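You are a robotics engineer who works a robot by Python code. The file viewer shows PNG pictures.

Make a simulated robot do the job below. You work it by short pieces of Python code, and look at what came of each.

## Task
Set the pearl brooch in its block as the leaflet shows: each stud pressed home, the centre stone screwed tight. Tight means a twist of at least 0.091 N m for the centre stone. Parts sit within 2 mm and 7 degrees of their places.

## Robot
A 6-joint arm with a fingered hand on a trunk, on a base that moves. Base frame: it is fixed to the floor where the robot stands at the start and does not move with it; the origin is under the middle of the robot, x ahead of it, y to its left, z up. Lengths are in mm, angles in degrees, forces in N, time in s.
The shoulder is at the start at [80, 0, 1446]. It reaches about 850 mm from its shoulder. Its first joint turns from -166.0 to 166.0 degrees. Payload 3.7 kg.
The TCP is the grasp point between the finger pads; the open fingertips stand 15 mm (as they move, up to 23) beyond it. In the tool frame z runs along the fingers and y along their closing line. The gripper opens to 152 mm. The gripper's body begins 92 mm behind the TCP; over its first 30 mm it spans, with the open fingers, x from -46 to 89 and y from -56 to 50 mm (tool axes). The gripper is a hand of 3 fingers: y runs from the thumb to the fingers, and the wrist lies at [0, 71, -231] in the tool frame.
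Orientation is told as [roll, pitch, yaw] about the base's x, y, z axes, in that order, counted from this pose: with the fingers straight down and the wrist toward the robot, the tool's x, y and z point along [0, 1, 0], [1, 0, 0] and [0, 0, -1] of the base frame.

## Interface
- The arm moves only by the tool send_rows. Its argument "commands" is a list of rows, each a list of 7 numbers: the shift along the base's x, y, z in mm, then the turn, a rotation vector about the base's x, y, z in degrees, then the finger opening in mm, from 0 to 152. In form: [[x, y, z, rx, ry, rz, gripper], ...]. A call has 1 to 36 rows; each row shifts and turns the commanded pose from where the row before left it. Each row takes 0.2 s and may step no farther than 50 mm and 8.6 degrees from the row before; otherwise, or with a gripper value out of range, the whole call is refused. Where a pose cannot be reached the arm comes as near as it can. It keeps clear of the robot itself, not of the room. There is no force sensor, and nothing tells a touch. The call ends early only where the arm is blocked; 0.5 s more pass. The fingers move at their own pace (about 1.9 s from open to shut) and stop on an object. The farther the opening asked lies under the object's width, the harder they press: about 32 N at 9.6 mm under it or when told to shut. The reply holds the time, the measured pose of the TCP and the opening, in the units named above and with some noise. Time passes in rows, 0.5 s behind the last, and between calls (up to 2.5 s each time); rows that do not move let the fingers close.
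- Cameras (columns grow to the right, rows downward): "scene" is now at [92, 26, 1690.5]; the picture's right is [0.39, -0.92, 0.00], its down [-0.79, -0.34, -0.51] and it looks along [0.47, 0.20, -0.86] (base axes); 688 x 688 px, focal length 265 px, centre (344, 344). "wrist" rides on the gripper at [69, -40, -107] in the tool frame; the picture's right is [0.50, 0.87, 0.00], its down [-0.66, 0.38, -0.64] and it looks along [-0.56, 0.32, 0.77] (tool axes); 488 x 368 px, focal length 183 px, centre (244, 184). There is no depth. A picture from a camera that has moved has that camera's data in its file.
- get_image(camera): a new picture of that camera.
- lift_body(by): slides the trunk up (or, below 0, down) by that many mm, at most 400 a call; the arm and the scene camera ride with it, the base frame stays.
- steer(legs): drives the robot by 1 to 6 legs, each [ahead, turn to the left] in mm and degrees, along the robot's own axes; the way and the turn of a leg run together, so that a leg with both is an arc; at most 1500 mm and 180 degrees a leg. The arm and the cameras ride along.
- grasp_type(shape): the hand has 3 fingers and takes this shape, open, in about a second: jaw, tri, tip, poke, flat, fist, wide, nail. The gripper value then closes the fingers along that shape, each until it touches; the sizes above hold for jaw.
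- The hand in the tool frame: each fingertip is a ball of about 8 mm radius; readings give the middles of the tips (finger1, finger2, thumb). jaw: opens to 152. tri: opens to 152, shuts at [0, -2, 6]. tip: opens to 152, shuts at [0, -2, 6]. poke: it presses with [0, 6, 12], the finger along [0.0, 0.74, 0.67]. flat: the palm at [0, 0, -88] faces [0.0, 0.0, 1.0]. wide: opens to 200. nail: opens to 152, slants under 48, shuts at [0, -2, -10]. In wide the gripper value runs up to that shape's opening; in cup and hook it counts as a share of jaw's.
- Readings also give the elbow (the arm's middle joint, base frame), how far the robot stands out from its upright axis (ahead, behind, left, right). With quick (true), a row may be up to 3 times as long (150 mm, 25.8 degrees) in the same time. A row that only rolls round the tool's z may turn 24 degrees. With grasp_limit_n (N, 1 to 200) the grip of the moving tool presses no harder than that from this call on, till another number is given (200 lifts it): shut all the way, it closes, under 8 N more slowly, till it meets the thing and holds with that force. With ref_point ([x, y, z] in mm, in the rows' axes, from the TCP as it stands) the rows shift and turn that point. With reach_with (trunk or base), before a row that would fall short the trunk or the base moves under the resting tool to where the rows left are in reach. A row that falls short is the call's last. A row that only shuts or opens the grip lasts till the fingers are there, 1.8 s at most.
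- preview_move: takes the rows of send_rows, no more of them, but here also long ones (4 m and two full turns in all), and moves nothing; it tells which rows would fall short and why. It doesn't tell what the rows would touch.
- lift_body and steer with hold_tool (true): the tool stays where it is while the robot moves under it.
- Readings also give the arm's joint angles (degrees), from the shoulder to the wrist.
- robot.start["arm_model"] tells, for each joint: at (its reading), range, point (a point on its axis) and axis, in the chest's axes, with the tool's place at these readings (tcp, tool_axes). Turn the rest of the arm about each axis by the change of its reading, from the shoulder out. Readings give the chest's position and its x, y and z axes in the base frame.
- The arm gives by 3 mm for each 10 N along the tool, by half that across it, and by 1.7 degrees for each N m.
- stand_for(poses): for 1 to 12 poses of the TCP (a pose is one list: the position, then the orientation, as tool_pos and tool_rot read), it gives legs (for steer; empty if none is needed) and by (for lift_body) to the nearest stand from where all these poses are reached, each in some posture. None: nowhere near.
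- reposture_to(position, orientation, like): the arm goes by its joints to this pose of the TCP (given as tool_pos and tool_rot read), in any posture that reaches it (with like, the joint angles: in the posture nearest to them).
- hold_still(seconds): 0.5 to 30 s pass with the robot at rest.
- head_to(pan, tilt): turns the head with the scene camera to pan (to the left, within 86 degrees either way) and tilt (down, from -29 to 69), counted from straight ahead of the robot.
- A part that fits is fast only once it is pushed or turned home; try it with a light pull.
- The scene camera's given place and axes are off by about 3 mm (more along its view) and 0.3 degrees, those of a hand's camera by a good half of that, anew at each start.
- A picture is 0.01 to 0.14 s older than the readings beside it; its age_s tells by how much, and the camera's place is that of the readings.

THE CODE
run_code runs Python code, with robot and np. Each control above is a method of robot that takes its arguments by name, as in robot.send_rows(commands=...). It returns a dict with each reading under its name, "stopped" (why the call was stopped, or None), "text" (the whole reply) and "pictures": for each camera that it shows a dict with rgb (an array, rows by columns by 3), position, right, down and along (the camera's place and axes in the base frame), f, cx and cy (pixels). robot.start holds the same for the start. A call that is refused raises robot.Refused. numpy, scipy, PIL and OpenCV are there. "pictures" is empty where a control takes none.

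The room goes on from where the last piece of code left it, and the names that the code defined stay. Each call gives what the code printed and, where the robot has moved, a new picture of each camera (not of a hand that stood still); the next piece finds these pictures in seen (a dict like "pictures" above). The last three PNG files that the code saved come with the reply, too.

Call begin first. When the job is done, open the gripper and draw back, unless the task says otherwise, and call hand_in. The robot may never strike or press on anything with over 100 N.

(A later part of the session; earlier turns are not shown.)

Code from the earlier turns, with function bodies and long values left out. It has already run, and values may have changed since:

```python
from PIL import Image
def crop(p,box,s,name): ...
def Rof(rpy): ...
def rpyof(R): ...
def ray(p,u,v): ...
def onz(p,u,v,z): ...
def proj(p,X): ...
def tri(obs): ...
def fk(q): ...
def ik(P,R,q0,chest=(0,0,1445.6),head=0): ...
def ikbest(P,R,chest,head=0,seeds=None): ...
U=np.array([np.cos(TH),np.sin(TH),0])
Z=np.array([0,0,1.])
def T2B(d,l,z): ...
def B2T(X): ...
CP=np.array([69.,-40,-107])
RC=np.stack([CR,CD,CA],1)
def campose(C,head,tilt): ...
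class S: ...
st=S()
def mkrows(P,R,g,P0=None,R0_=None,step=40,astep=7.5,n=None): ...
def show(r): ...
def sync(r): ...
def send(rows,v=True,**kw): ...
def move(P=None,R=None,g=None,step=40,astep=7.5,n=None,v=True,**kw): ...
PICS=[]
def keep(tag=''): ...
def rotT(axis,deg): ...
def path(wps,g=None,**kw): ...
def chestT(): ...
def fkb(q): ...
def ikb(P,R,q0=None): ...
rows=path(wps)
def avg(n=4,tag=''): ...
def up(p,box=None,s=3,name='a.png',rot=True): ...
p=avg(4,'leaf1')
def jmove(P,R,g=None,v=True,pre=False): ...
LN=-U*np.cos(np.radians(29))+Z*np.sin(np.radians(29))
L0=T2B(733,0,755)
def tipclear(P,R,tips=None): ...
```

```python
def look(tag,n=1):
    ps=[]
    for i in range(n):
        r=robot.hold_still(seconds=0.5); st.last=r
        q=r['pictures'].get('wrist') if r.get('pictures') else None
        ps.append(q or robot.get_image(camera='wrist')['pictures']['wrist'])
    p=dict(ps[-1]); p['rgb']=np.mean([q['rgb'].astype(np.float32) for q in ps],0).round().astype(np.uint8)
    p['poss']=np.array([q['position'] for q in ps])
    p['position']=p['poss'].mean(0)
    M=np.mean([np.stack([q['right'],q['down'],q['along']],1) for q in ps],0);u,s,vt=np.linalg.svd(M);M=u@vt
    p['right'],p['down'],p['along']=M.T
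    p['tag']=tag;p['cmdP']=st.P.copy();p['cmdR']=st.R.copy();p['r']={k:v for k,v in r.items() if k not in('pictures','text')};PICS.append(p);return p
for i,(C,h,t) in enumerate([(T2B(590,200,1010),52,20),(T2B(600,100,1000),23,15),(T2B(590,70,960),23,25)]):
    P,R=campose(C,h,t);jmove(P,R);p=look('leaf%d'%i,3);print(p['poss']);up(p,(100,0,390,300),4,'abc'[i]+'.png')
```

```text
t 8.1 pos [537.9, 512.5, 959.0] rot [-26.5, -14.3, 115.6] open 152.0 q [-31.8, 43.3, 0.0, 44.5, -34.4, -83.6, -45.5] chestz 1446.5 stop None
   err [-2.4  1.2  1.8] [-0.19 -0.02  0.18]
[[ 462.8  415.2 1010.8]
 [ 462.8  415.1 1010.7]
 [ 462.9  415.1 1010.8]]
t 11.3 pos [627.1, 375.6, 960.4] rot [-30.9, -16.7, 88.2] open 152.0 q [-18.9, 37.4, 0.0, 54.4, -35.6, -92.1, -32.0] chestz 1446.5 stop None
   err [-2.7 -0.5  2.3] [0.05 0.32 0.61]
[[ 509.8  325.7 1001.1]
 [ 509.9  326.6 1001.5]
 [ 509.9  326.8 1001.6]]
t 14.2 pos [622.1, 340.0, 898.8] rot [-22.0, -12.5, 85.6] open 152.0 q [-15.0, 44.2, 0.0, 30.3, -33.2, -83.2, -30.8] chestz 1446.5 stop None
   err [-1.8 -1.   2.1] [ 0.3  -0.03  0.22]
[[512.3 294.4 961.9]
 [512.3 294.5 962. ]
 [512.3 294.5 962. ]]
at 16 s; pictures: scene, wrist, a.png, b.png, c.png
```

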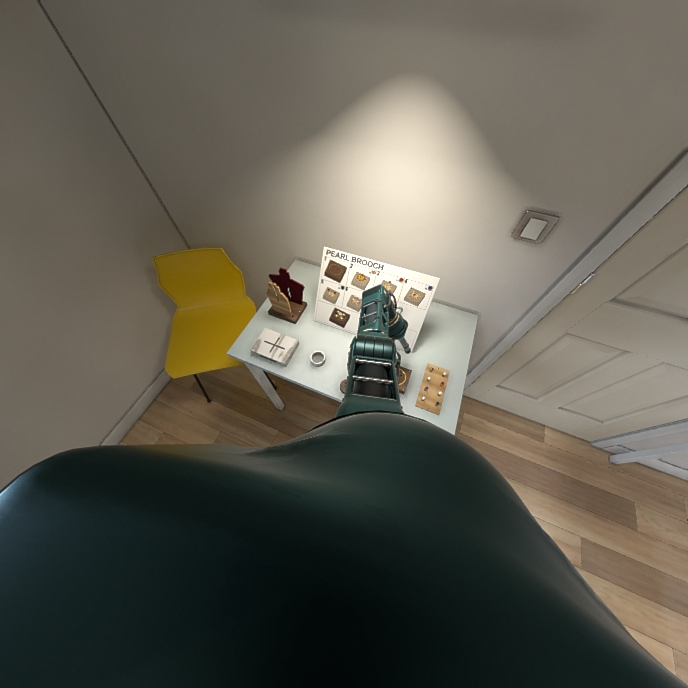

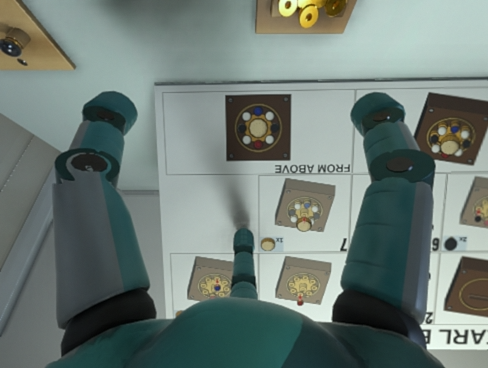

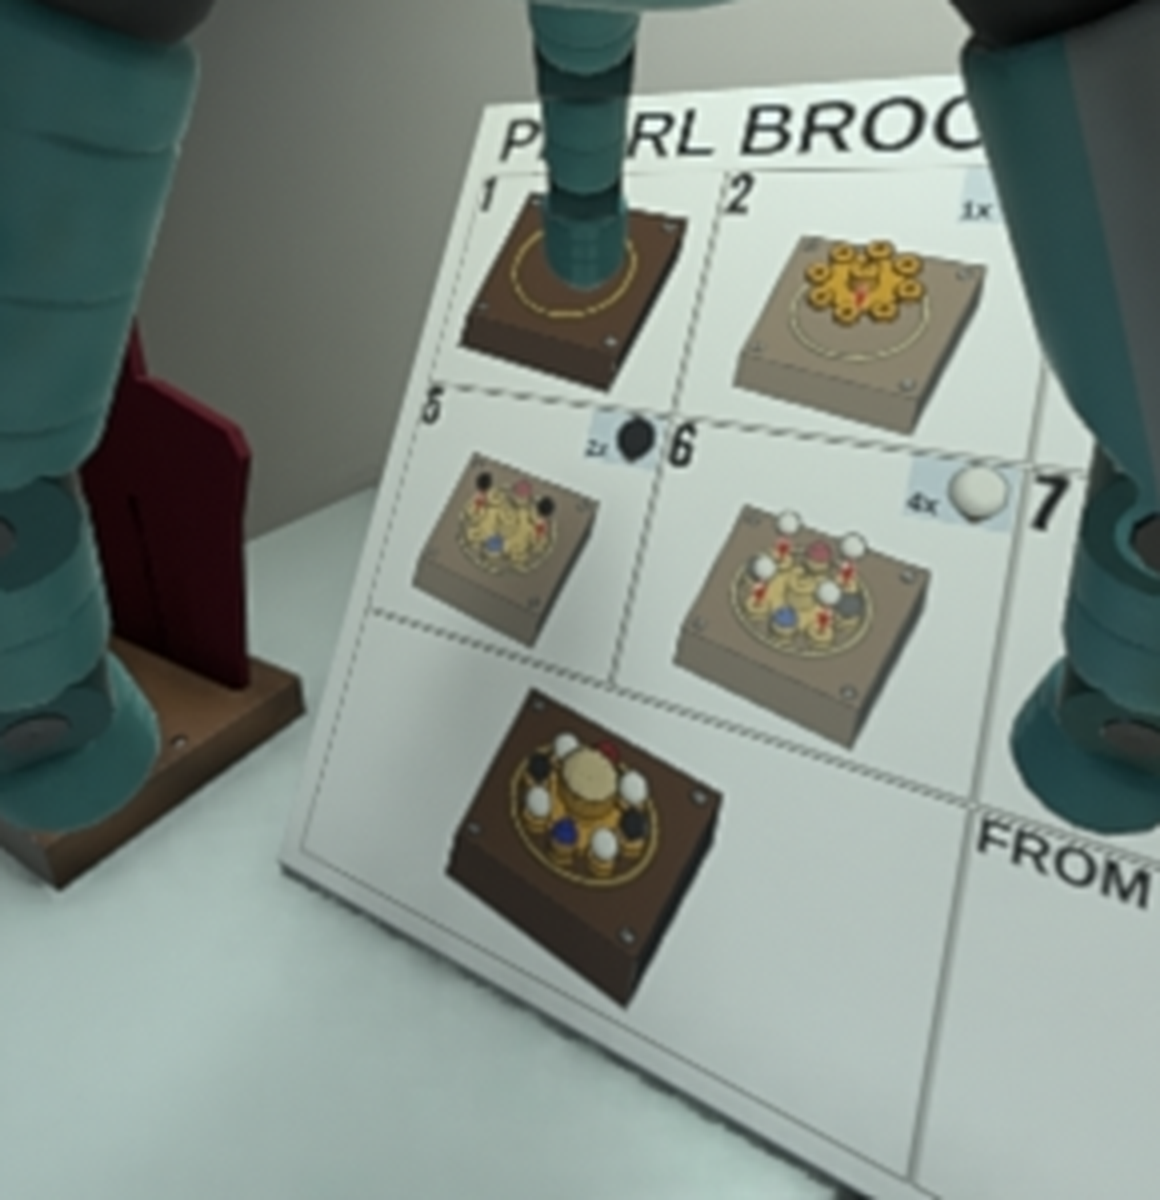

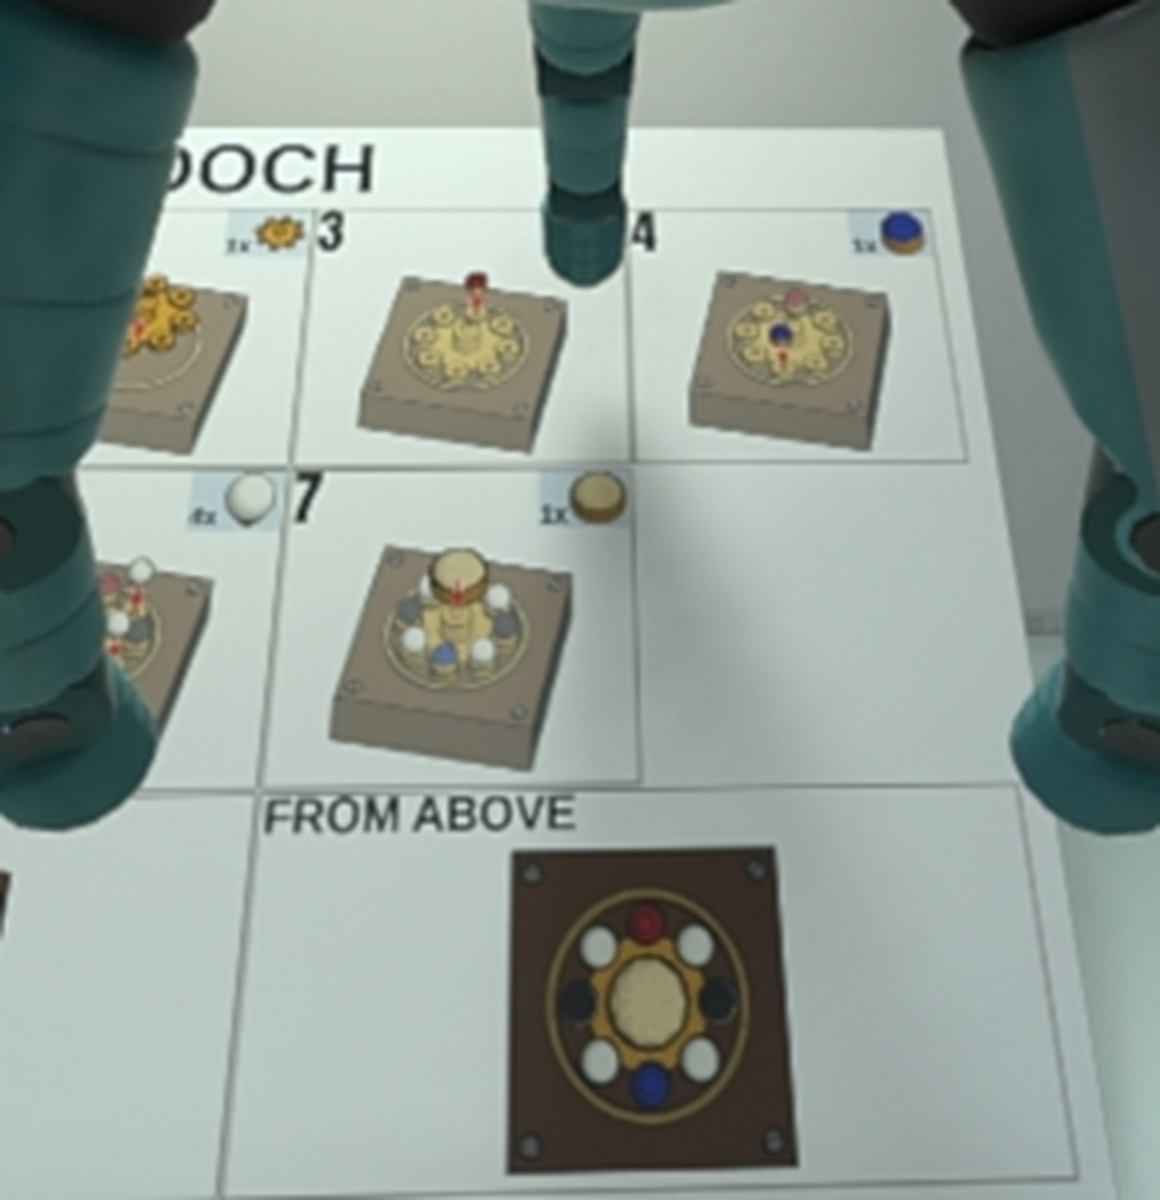

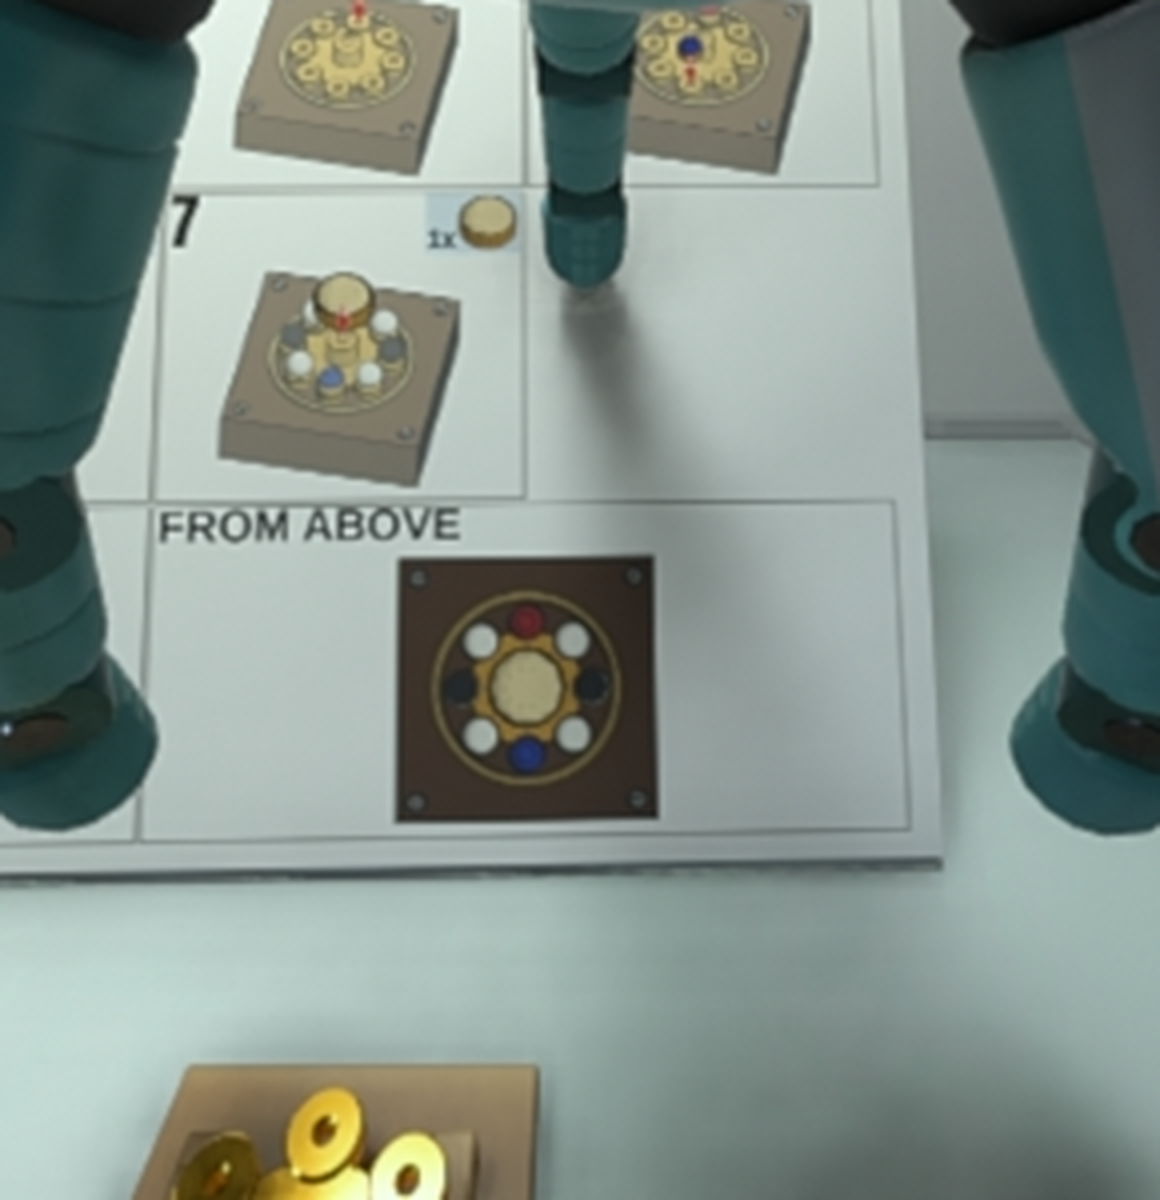

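```python
up(PICS[-1],(400,180,488,340),6,'c.png')
st.P=st.P+[-2,-0.3,2.1]
P=T2B(600,60,890);R=Rof([0,0,143]);print(ikb(P,R))
rows,wps=jmove(P,R,pre=True)
for p_,r_ in wps: print(B2T(p_).round(),tipclear(p_,r_))
send(rows)
r=robot.lift_body(by=-90,hold_tool=True);show(r);st.last=r
p=look('top1',3);show(p['r']);up(p)
```

```text
(array([ -16.24027132,   23.77996074,    0.        ,   67.78762088,
        -39.03935569,  -82.4312887 , -101.62771057]), np.float64(3.7299146022165924e-13))
[698.  76. 895.] (array([126.,  42., 114.]), array([874., 923., 873.]))
[691.  79. 892.] (array([138.,  46., 113.]), array([872., 917., 871.]))
[682.  82. 889.] (array([150.,  52., 114.]), array([870., 911., 870.]))
[674.  83. 887.] (array([163.,  59., 115.]), array([869., 906., 870.]))
[664.  83. 886.] (array([176.,  67., 117.]), array([869., 902., 870.]))
[654.  82. 885.] (array([189.,  77., 120.]), array([870., 898., 871.]))
[644.  80. 885.] (array([202.,  88., 123.]), array([871., 894., 873.]))
[633.  77. 885.] (array([215., 100., 127.]), array([873., 890., 874.]))
[622.  72. 886.] (array([228., 114., 132.]), array([876., 888., 877.]))
[611.  67. 888.] (array([240., 127., 137.]), array([880., 885., 880.]))
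[600.  60. 890.] (array([253., 142., 143.]), array([885., 884., 884.]))
t 18.3 pos [529.5, 289.1, 891.4] rot [-0.1, 0.1, 143.4] open 152.0 q [-16.3, 23.5, 0.0, 68.4, -39.1, -82.5, -101.9] chestz 1446.5 stop None
   err [ 0.6 -0.6  1.4] [ 0.02 -0.14  0.4 ]
t 20.1 pos [529.3, 288.9, 890.6] rot [0.0, 0.2, 143.1] open 152.0 q [-16.3, 24.6, 0.0, 86.2, -39.1, -97.2, -113.6] chestz 1358.2 stop None
t 21.7 pos [528.8, 289.8, 890.8] rot [0.0, 0.2, 143.1] open 152.0 q [-16.3, 24.5, 0.0, 86.1, -39.0, -97.2, -113.5] chestz 1358.3 stop None
at 22 s; pictures: scene, wrist, c.png, a.png
```

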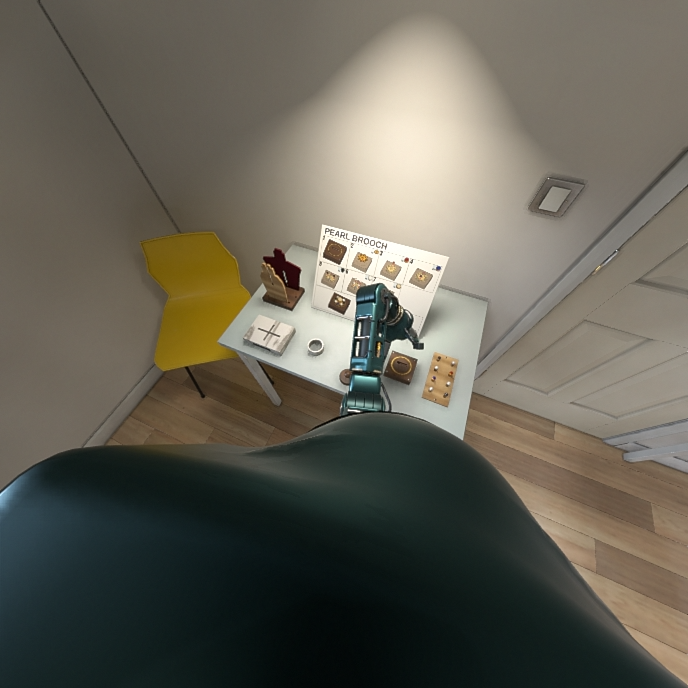

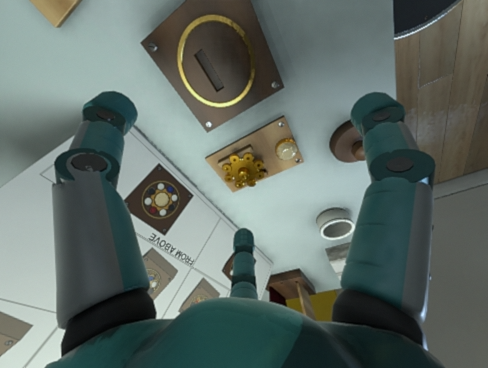

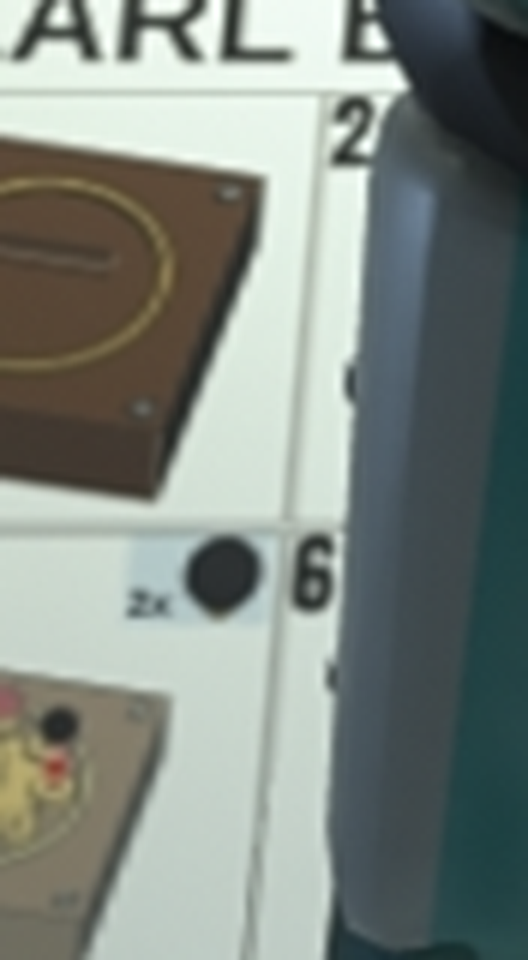

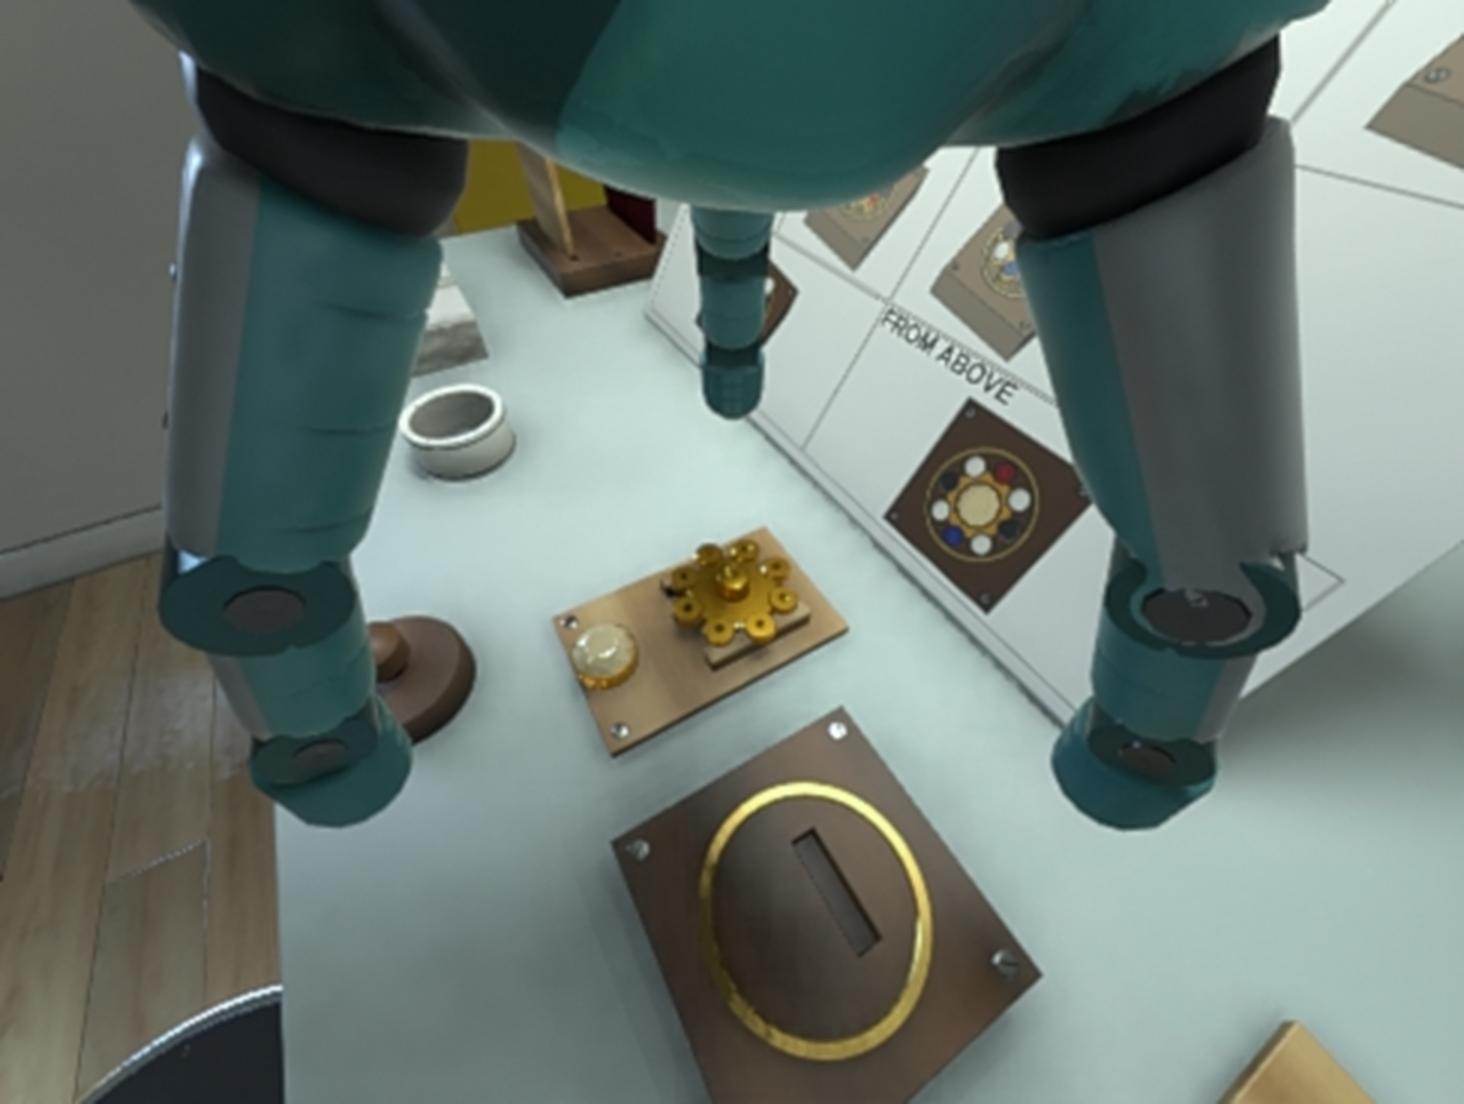

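```python
def toolfromcam(p):
    M=np.stack([p['right'],p['down'],p['along']],1);R=M@RC.T
    return np.array(p['position'])-R@CP,R
P_,R_=toolfromcam(PICS[-1]);print(P_,rpyof(R_),st.P,rpyof(st.R))
def center_crop(p,X,half=60,s=8,name=None,rot=True):
    u,v=proj(p,X);box=(int(round(u-half)),int(round(v-half)),int(round(u+half)),int(round(v+half)))
    im=Image.fromarray(p['rgb']).crop(box).resize((2*half*s,2*half*s),Image.LANCZOS)
    if rot: im=im.rotate(180)
    if name: im.save(name)
    return im
for i,(d,l,z,yaw) in enumerate([(620,112,835,113),(620,112,835,150),(620,112,835,183)]):
    P=T2B(d,l,z);R=Rof([0,0,yaw]);print(ikb(P,R),tipclear(P,R))
    move(P,R);p=look('fr%d'%i,3);center_crop(p,T2B(620,118,780),70,7,'abc'[i]+'.png')
```

```text
[527.67649682 288.99740265 890.36349861] [-1.40245114e-01  1.03932000e-01  1.43155830e+02] [528.85904436 289.6689683  890.        ] [  0.   0. 143.]
(array([ -21.35114131,   39.66794883,    0.        ,   46.48713936,
        -37.50793211, -100.50319568,  -70.92796489]), np.float64(1.4366568952378001e-12)) (array([199.,  71., 135.]), array([830., 829., 829.]))
t 23.1 pos [526.7, 343.8, 835.3] rot [0.1, -0.1, 112.9] open 152.0 q [-21.1, 39.7, 0.0, 46.8, -37.4, -100.8, -71.2] chestz 1358.3 stop None
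   err [-0.3 -1.5  0.3] [ 0.05  0.13 -0.1 ]
(array([ -21.62022668,   28.7502999 ,    0.        ,   66.59825717,
        -38.52081348,  -84.36629031, -105.28075132]), np.float64(3.4865208124172504e-13)) (array([208., 106.,  91.]), array([830., 829., 829.]))
t 25.9 pos [526.7, 345.0, 835.8] rot [0.2, -0.3, 150.0] open 152.0 q [-21.3, 28.9, 0.0, 66.8, -38.2, -84.6, -106.0] chestz 1358.3 stop None
   err [-0.3 -0.3  0.8] [-0.02  0.36  0.  ]
(array([ -18.75856424,   22.17823635,    0.        ,   77.60624416,
        -25.59612677,  -68.6779486 , -138.52677193]), np.float64(2.7711924659549404e-13)) (array([192., 147.,  66.]), array([830., 829., 829.]))
t 28.7 pos [528.1, 343.8, 836.5] rot [0.2, -0.2, -177.1] open 152.0 q [-18.4, 22.5, 0.0, 77.5, -25.5, -68.9, -139.0] chestz 1358.3 stop None
   err [ 1.1 -1.5  1.5] [-0.21  0.19 -0.1 ]
at 30 s; pictures: scene, wrist, a.png, b.png, c.png
```

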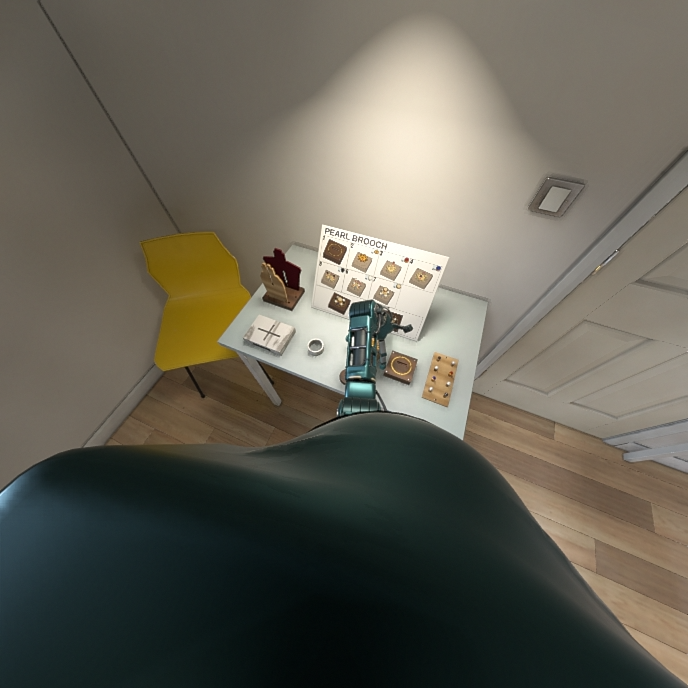

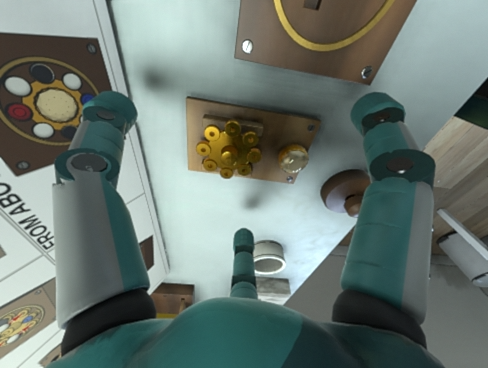

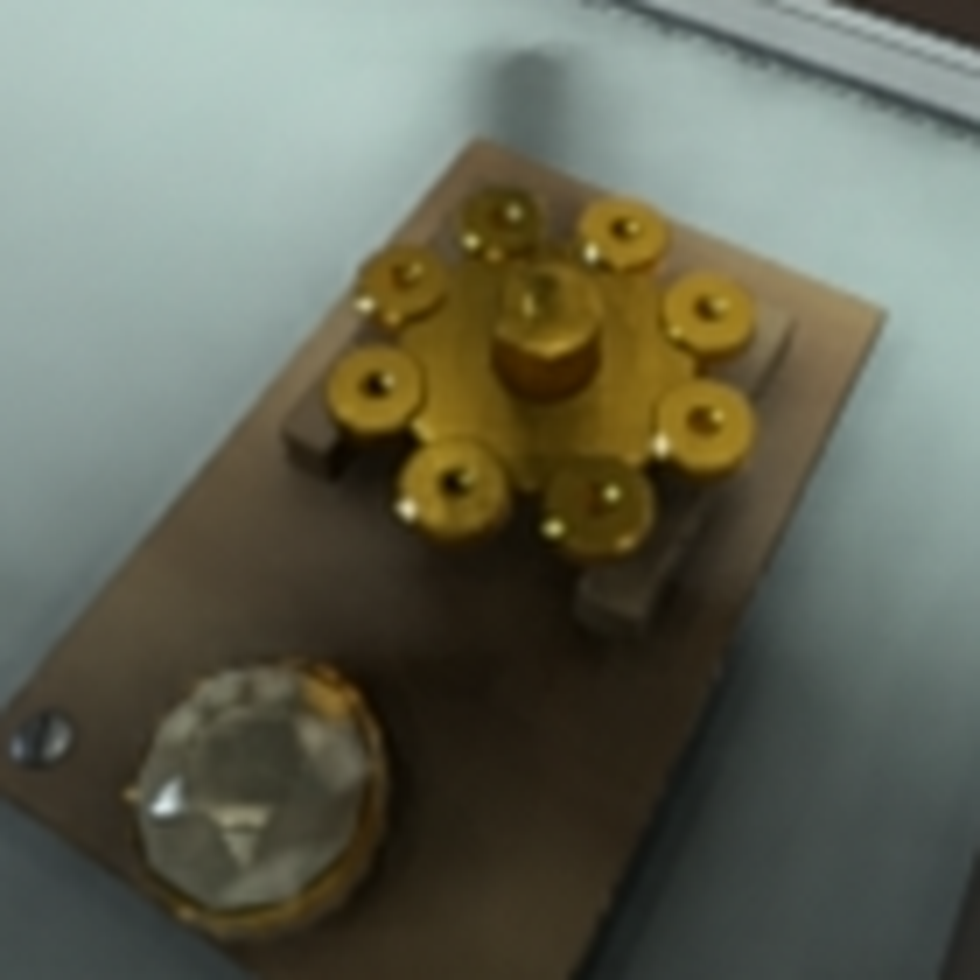

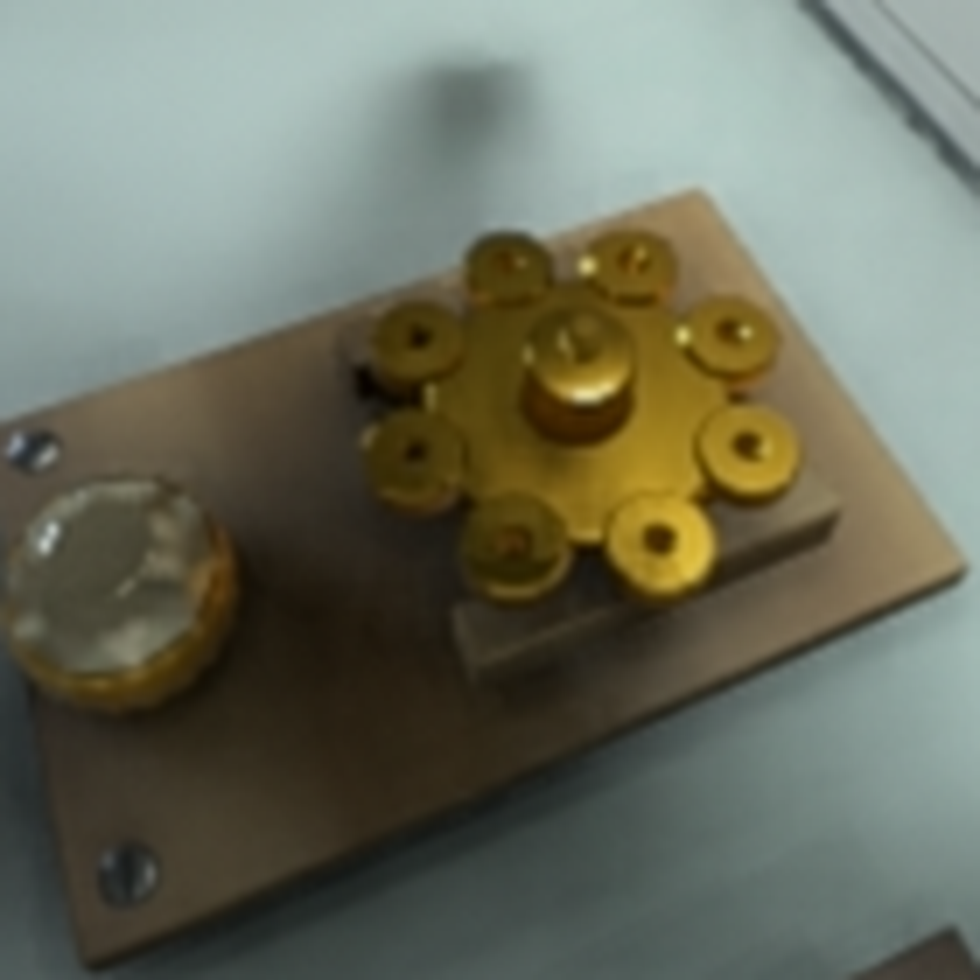

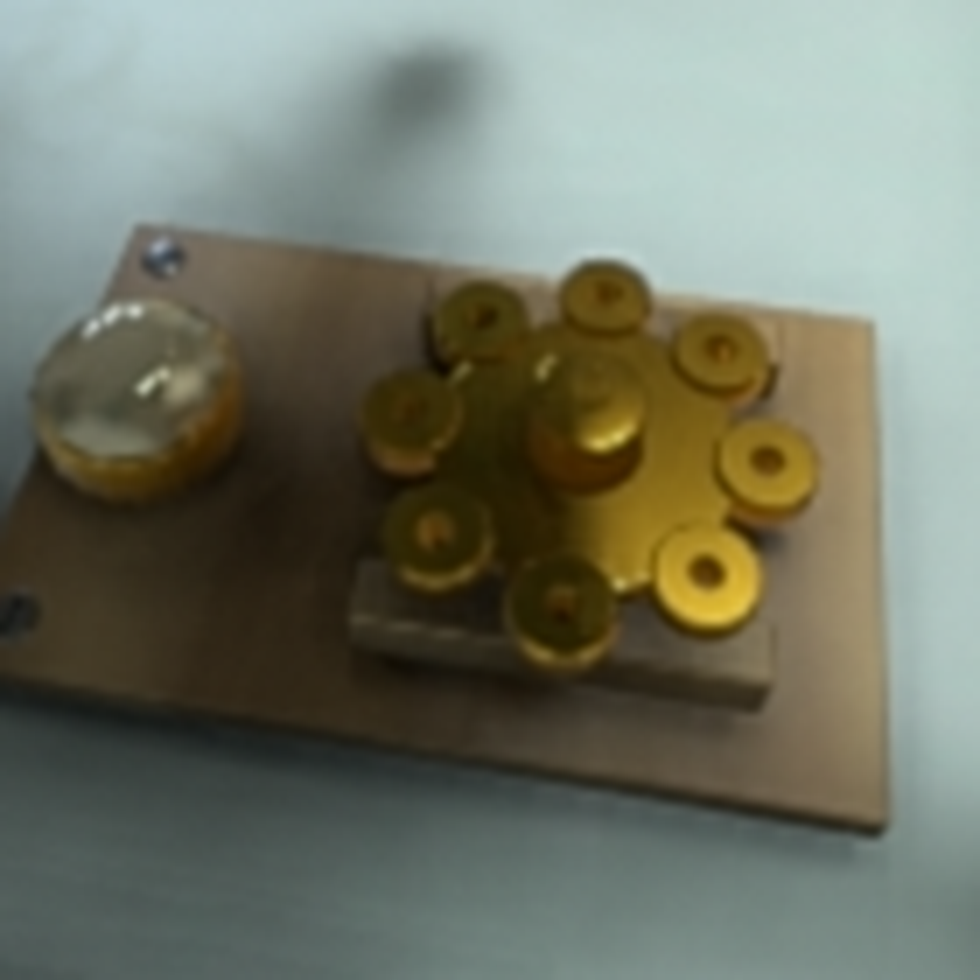

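```python
move(T2B(600,40,860),Rof([0,0,183]))
for i,(d,l,z,yaw) in enumerate([(600,10,850,183),(600,10,850,148),(600,5,850,108)]):
    P=T2B(d,l,z);R=Rof([0,0,yaw]);print(ikb(P,R),tipclear(P,R))
    move(P,R);p=look('bl%d'%i,3)
for i,(d,l,z,yaw) in enumerate([(620,-135,850,100),(620,-135,830,100),(615,-135,830,135),(615,-135,830,168)]):
    P=T2B(d,l,z);R=Rof([0,0,yaw]);print(ikb(P,R),tipclear(P,R))
    move(P,R)
    if i: p=look('rk%d'%i,3);center_crop(p,T2B(620,-137,770),90,6,'abc'[i-1]+'.png')
```

```text
t 31.1 pos [536.0, 269.3, 862.0] rot [0.0, -0.2, -176.6] open 152.0 q [-9.3, 16.3, 0.0, 92.7, -18.9, -73.7, -151.4] chestz 1358.3 stop None
   err [-0.7 -2.   2. ] [-0.01  0.2   0.4 ]
(array([  -5.23385117,   15.24681001,    0.        ,   91.57495415,
        -16.90821241,  -70.44450903, -154.33975526]), np.float64(6.496520990122985e-11)) (array([217., 172.,  91.]), array([845., 844., 844.]))
t 31.9 pos [548.2, 242.8, 851.3] rot [0.2, -0.2, -176.8] open 152.0 q [-5.0, 15.6, 0.0, 91.6, -16.6, -70.8, -155.0] chestz 1358.3 stop None
   err [-0.2 -0.8  1.3] [-0.21  0.19  0.2 ]
(array([  -9.52936657,   20.41054981,    0.        ,   83.69360118,
        -35.60943164,  -85.33898263, -118.54150052]), np.float64(2.9690336171456535e-13)) (array([233., 128., 118.]), array([845., 844., 844.]))
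t 34.8 pos [548.1, 242.5, 851.4] rot [0.0, -0.1, 147.8] open 152.0 q [-9.2, 20.6, 0.0, 83.9, -35.3, -85.6, -119.0] chestz 1358.3 stop None
   err [-0.3 -1.1  1.4] [ 0.05  0.08 -0.2 ]
(array([  -9.49102275,   29.28828222,    0.        ,   68.91843411,
        -40.24715334, -105.58687258,  -84.168479  ]), np.float64(2.5617106933798175e-13)) (array([220.,  92., 167.]), array([845., 844., 844.]))
t 37.9 pos [550.9, 238.4, 852.5] rot [-0.3, -0.1, 108.2] open 152.0 q [-9.3, 29.2, 0.0, 69.6, -40.3, -105.6, -84.7] chestz 1358.3 stop None
   err [ 0.6 -0.6  2.5] [ 0.19 -0.25  0.2 ]
(array([  7.68274391,  35.35770105,   0.        ,  57.97012991,
       -40.05481995, -95.97496303, -88.07161711]), np.float64(2.312768451303442e-13)) (array([196.,  71., 159.]), array([845., 844., 844.]))
t 40.7 pos [621.7, 116.1, 852.5] rot [-0.1, -0.1, 100.1] open 152.0 q [7.9, 34.8, 0.0, 59.7, -40.0, -96.6, -89.0] chestz 1358.3 stop None
   err [-1.8 -1.9  2.5] [ 0.12 -0.08  0.1 ]
(array([  7.73734675,  35.99267581,   0.        ,  52.41214621,
       -39.83247002, -92.16453766, -84.94528291]), np.float64(1.3837488250507006e-13)) (array([186.,  62., 150.]), array([825., 824., 824.]))
t 41.4 pos [620.7, 117.2, 832.3] rot [-0.1, -0.1, 100.1] open 152.0 q [7.8, 35.4, 0.0, 54.1, -39.8, -92.8, -85.7] chestz 1358.3 stop None
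   err [-2.8 -0.8  2.3] [ 0.12 -0.08  0.1 ]
(array([   8.91593384,   25.56406142,    0.        ,   70.95474833,
        -34.62788825,  -76.0550695 , -118.5662843 ]), np.float64(2.612878400884495e-13)) (array([210.,  91., 110.]), array([825., 824., 824.]))
t 44.3 pos [620.0, 114.0, 831.6] rot [0.1, -0.1, 135.2] open 152.0 q [9.3, 25.7, 0.0, 71.2, -34.3, -76.1, -119.3] chestz 1358.3 stop None
   err [ 1.1 -2.   1.6] [-0.    0.14  0.2 ]
(array([  12.98888127,   20.61665456,    0.        ,   79.010529  ,
        -15.73881454,  -62.65925744, -155.41896958]), np.float64(6.760156112143007e-13)) (array([204., 130.,  77.]), array([825., 824., 824.]))
t 47.2 pos [618.2, 114.5, 830.6] rot [0.0, -0.1, 168.1] open 152.0 q [13.2, 20.9, 0.0, 78.9, -15.4, -62.8, -155.9] chestz 1358.3 stop None
   err [-0.7 -1.5  0.6] [0.02 0.1  0.1 ]
at 49 s; pictures: scene, wrist, a.png, b.png, c.png
```

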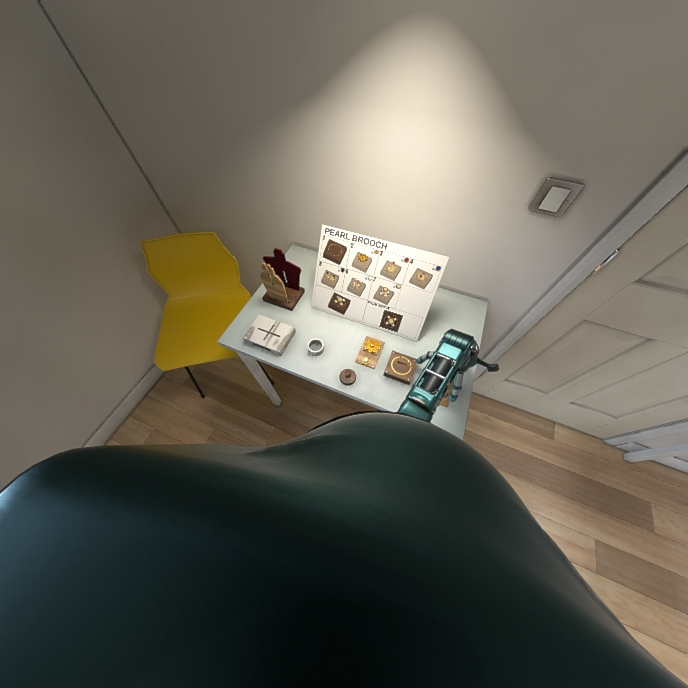

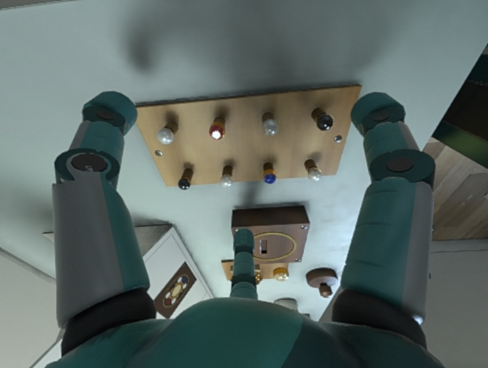

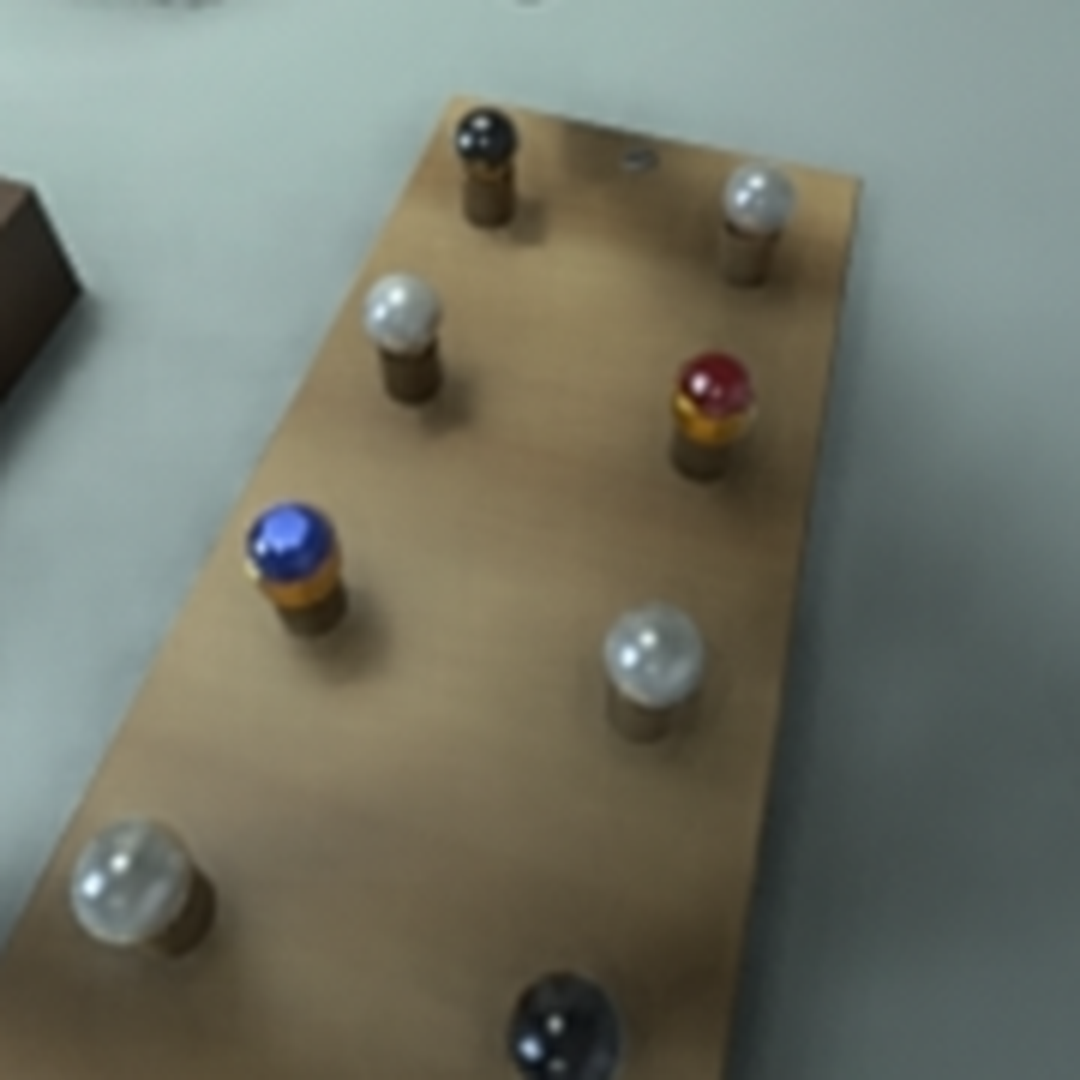

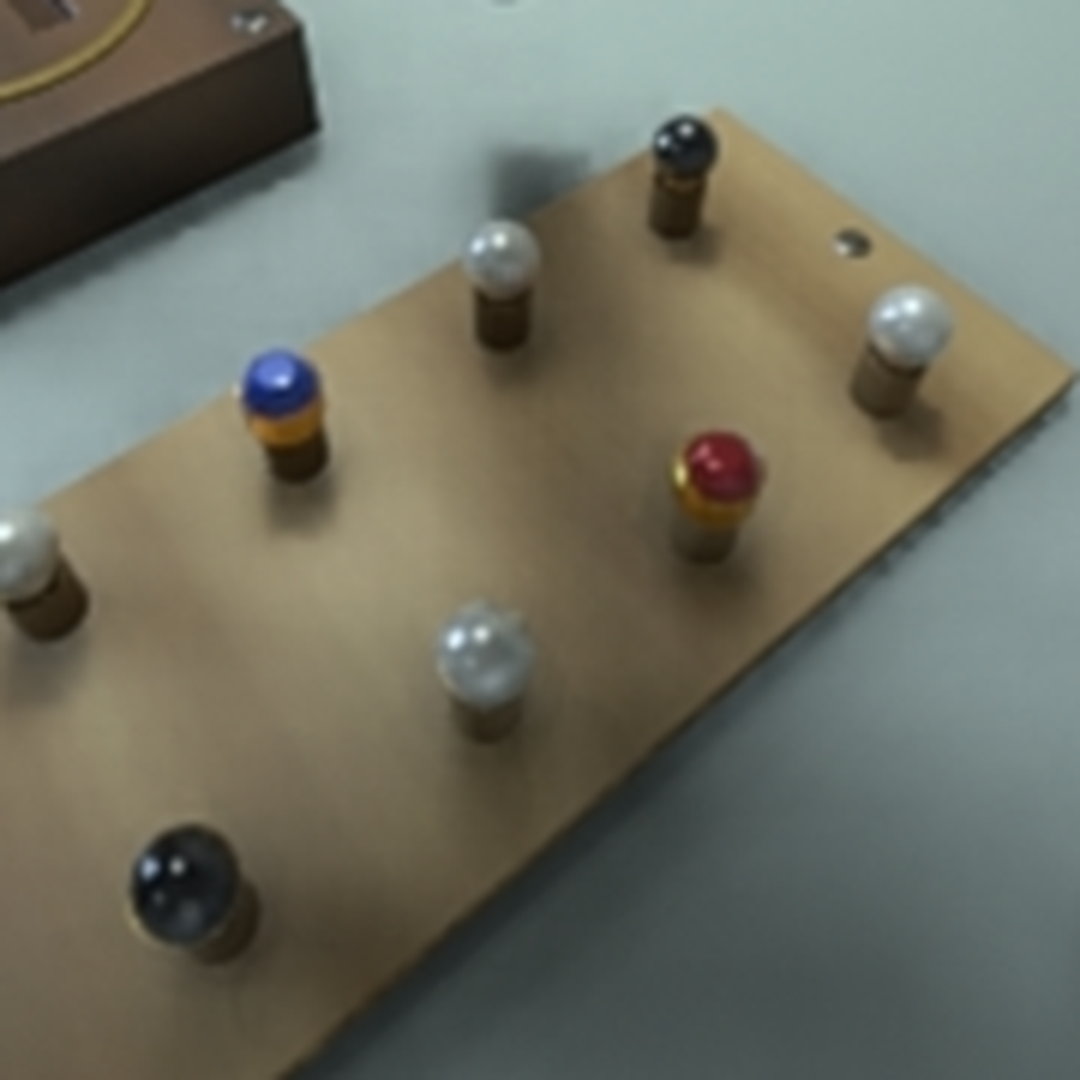

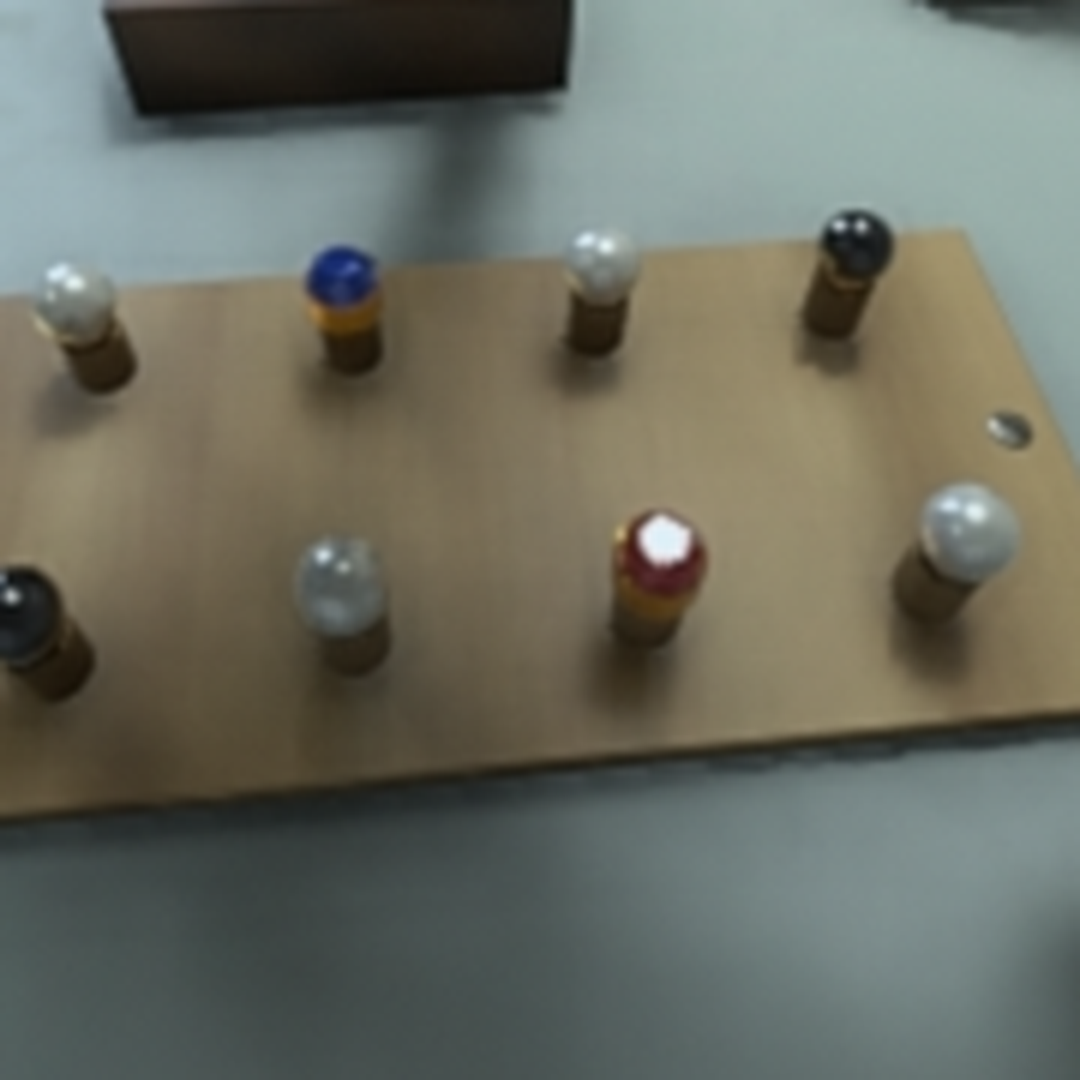

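```python
PD={p['tag']:p for p in PICS}
def uncrop(p,X,half,s,x,y):
    u,v=proj(p,X);return int(round(u+half))-x/s,int(round(v+half))-y/s
def tr(tags,X,half,s,pts):
    obs=[(PD[t],)+uncrop(PD[t],X,half,s,*xy) for t,xy in zip(tags,pts) if xy]
    Y,res=tri(obs);return B2T(Y).round(1),np.round(res,1).tolist()
X=T2B(620,-137,770);tg=['rk1','rk2','rk3']
for n,pts in dict(blackFL=[(486,138),(685,146),(856,246)],pearlFR=[(759,200),(910,325),(969,532)],pearlL2=[(402,312),(502,258),(603,266)],pearlR3=[(654,654),(485,657),(342,585)],pearlL4=[(132,881),None,(76,302)],blackNR=[(564,1035),(187,885),None],redtop=[(717,378),(722,460),(663,538)],bluetop=[(288,526),(279,372),(342,265)],cornerFL=[(453,95),(718,108),(962,230)],screw=[(640,160),(852,243),(1009,430)]).items(): print(n,tr(tg,X,90,6,pts))
X=T2B(620,118,780);tg=['fr0','fr1','fr2']
for n,pts in dict(sF=[(625,228),(632,262),(720,350)],sFR=[(710,307),(733,332),(768,461)],sR=[(706,420),(748,445),(708,572)],sNR=[(600,500),(659,540),(562,600)],sN=[(455,482),(513,540),(434,529)],sNL=[(375,384),(414,452),(410,410)],sL=[(403,276),(417,335),(480,316)],sFL=[(502,213),(510,262),(605,292)],boss=[(548,300),(578,345),(590,392)],stone=[(250,765),(108,555),(130,365)],cFL=[(480,136),(697,186),(874,322)],cFR=[(888,313),(968,566),(889,822)],scNL=[(42,738),(34,450),(163,257)]).items(): print(n,tr(tg,X,70,7,pts))
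ims=[center_crop(PD['bl%d'%i],T2B(600,3,785),85,5,'abc'[i]+'.png') for i in range(3)]
```

```text
blackFL (array([ 671.4, -111.3,  808.6]), [[-0.0, 0.8], [0.5, -1.1], [-0.2, 0.3]])
pearlFR (array([ 671.9, -158.6,  807.5]), [[0.0, 1.0], [0.6, -1.1], [-0.2, 0.0]])
pearlL2 (array([ 632.1, -111.1,  807.7]), [[-0.1, 0.8], [0.6, -1.0], [-0.3, 0.3]])
pearlR3 (array([ 592.4, -159. ,  807.9]), [[-0.0, 1.0], [0.8, -0.6], [-0.2, -0.3]])
pearlL4 (array([ 552.2, -111.1,  807.1]), [[0.3, 0.6], [0.3, -0.4]])
blackNR (array([ 553. , -158.8,  806.5]), [[0.3, 1.2], [0.5, -1.0]])
redtop (array([ 631.8, -158.5,  811.7]), [[0.2, 1.2], [0.8, -0.5], [0.1, -0.8]])
bluetop (array([ 592.8, -111.5,  812.5]), [[-0.1, 0.8], [0.6, -0.8], [-0.2, 0.1]])
cornerFL (array([701.3, -93.5, 788.6]), [[-0.0, 0.5], [0.3, -0.6], [-0.2, 0.1]])
screw (array([ 693.1, -134.9,  789.8]), [[-0.0, 0.7], [0.5, -0.9], [-0.2, 0.2]])
sF (array([641.7, 114.6, 823.1]), [[4.1, 4.1], [-5.4, -1.8], [5.8, -1.8]])
sFR (array([648.4, 105.4, 813. ]), [[4.2, 9.2], [-2.1, -4.6], [6.4, -3.9]])
sR (array([646.8, 101. , 792.5]), [[2.2, 9.5], [2.5, -5.2], [3.3, -3.7]])
sNR (array([633.7, 105.1, 774.9]), [[-2.2, 3.6], [6.0, -1.8], [-1.9, -1.3]])
sN (array([616.5, 113.6, 783.1]), [[-6.9, -5.0], [4.8, 3.1], [-4.0, 3.3]])
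sNL (array([610.6, 120.9, 803.5]), [[-7.1, -9.6], [0.4, 6.0], [-2.2, 5.2]])
sL (array([616.8, 124.1, 819. ]), [[-2.7, -8.0], [-3.8, 4.7], [0.6, 4.0]])
sFL (array([629.7, 122.4, 824.9]), [[1.6, -2.6], [-5.7, 1.9], [3.2, 1.1]])
boss (array([631.7, 115.9, 812.6]), [[0.3, -0.3], [-0.8, 0.1], [0.4, 0.2]])
stone (array([571.2, 117.7, 800.9]), [[0.1, -0.0], [-0.2, -0.3], [-0.0, 0.3]])
cFL (array([671.2, 151.1, 787.6]), [[0.5, 0.0], [-1.0, -0.1], [0.6, 0.1]])
cFR (array([671.7,  80.5, 786.7]), [[0.5, 0.3], [-0.7, -0.1], [0.6, -0.2]])
scNL (array([563.5, 145.2, 787.4]), [[0.1, 0.1], [-0.1, 0.1], [0.1, -0.2]])
at 49 s; pictures: a.png, b.png, c.png
```

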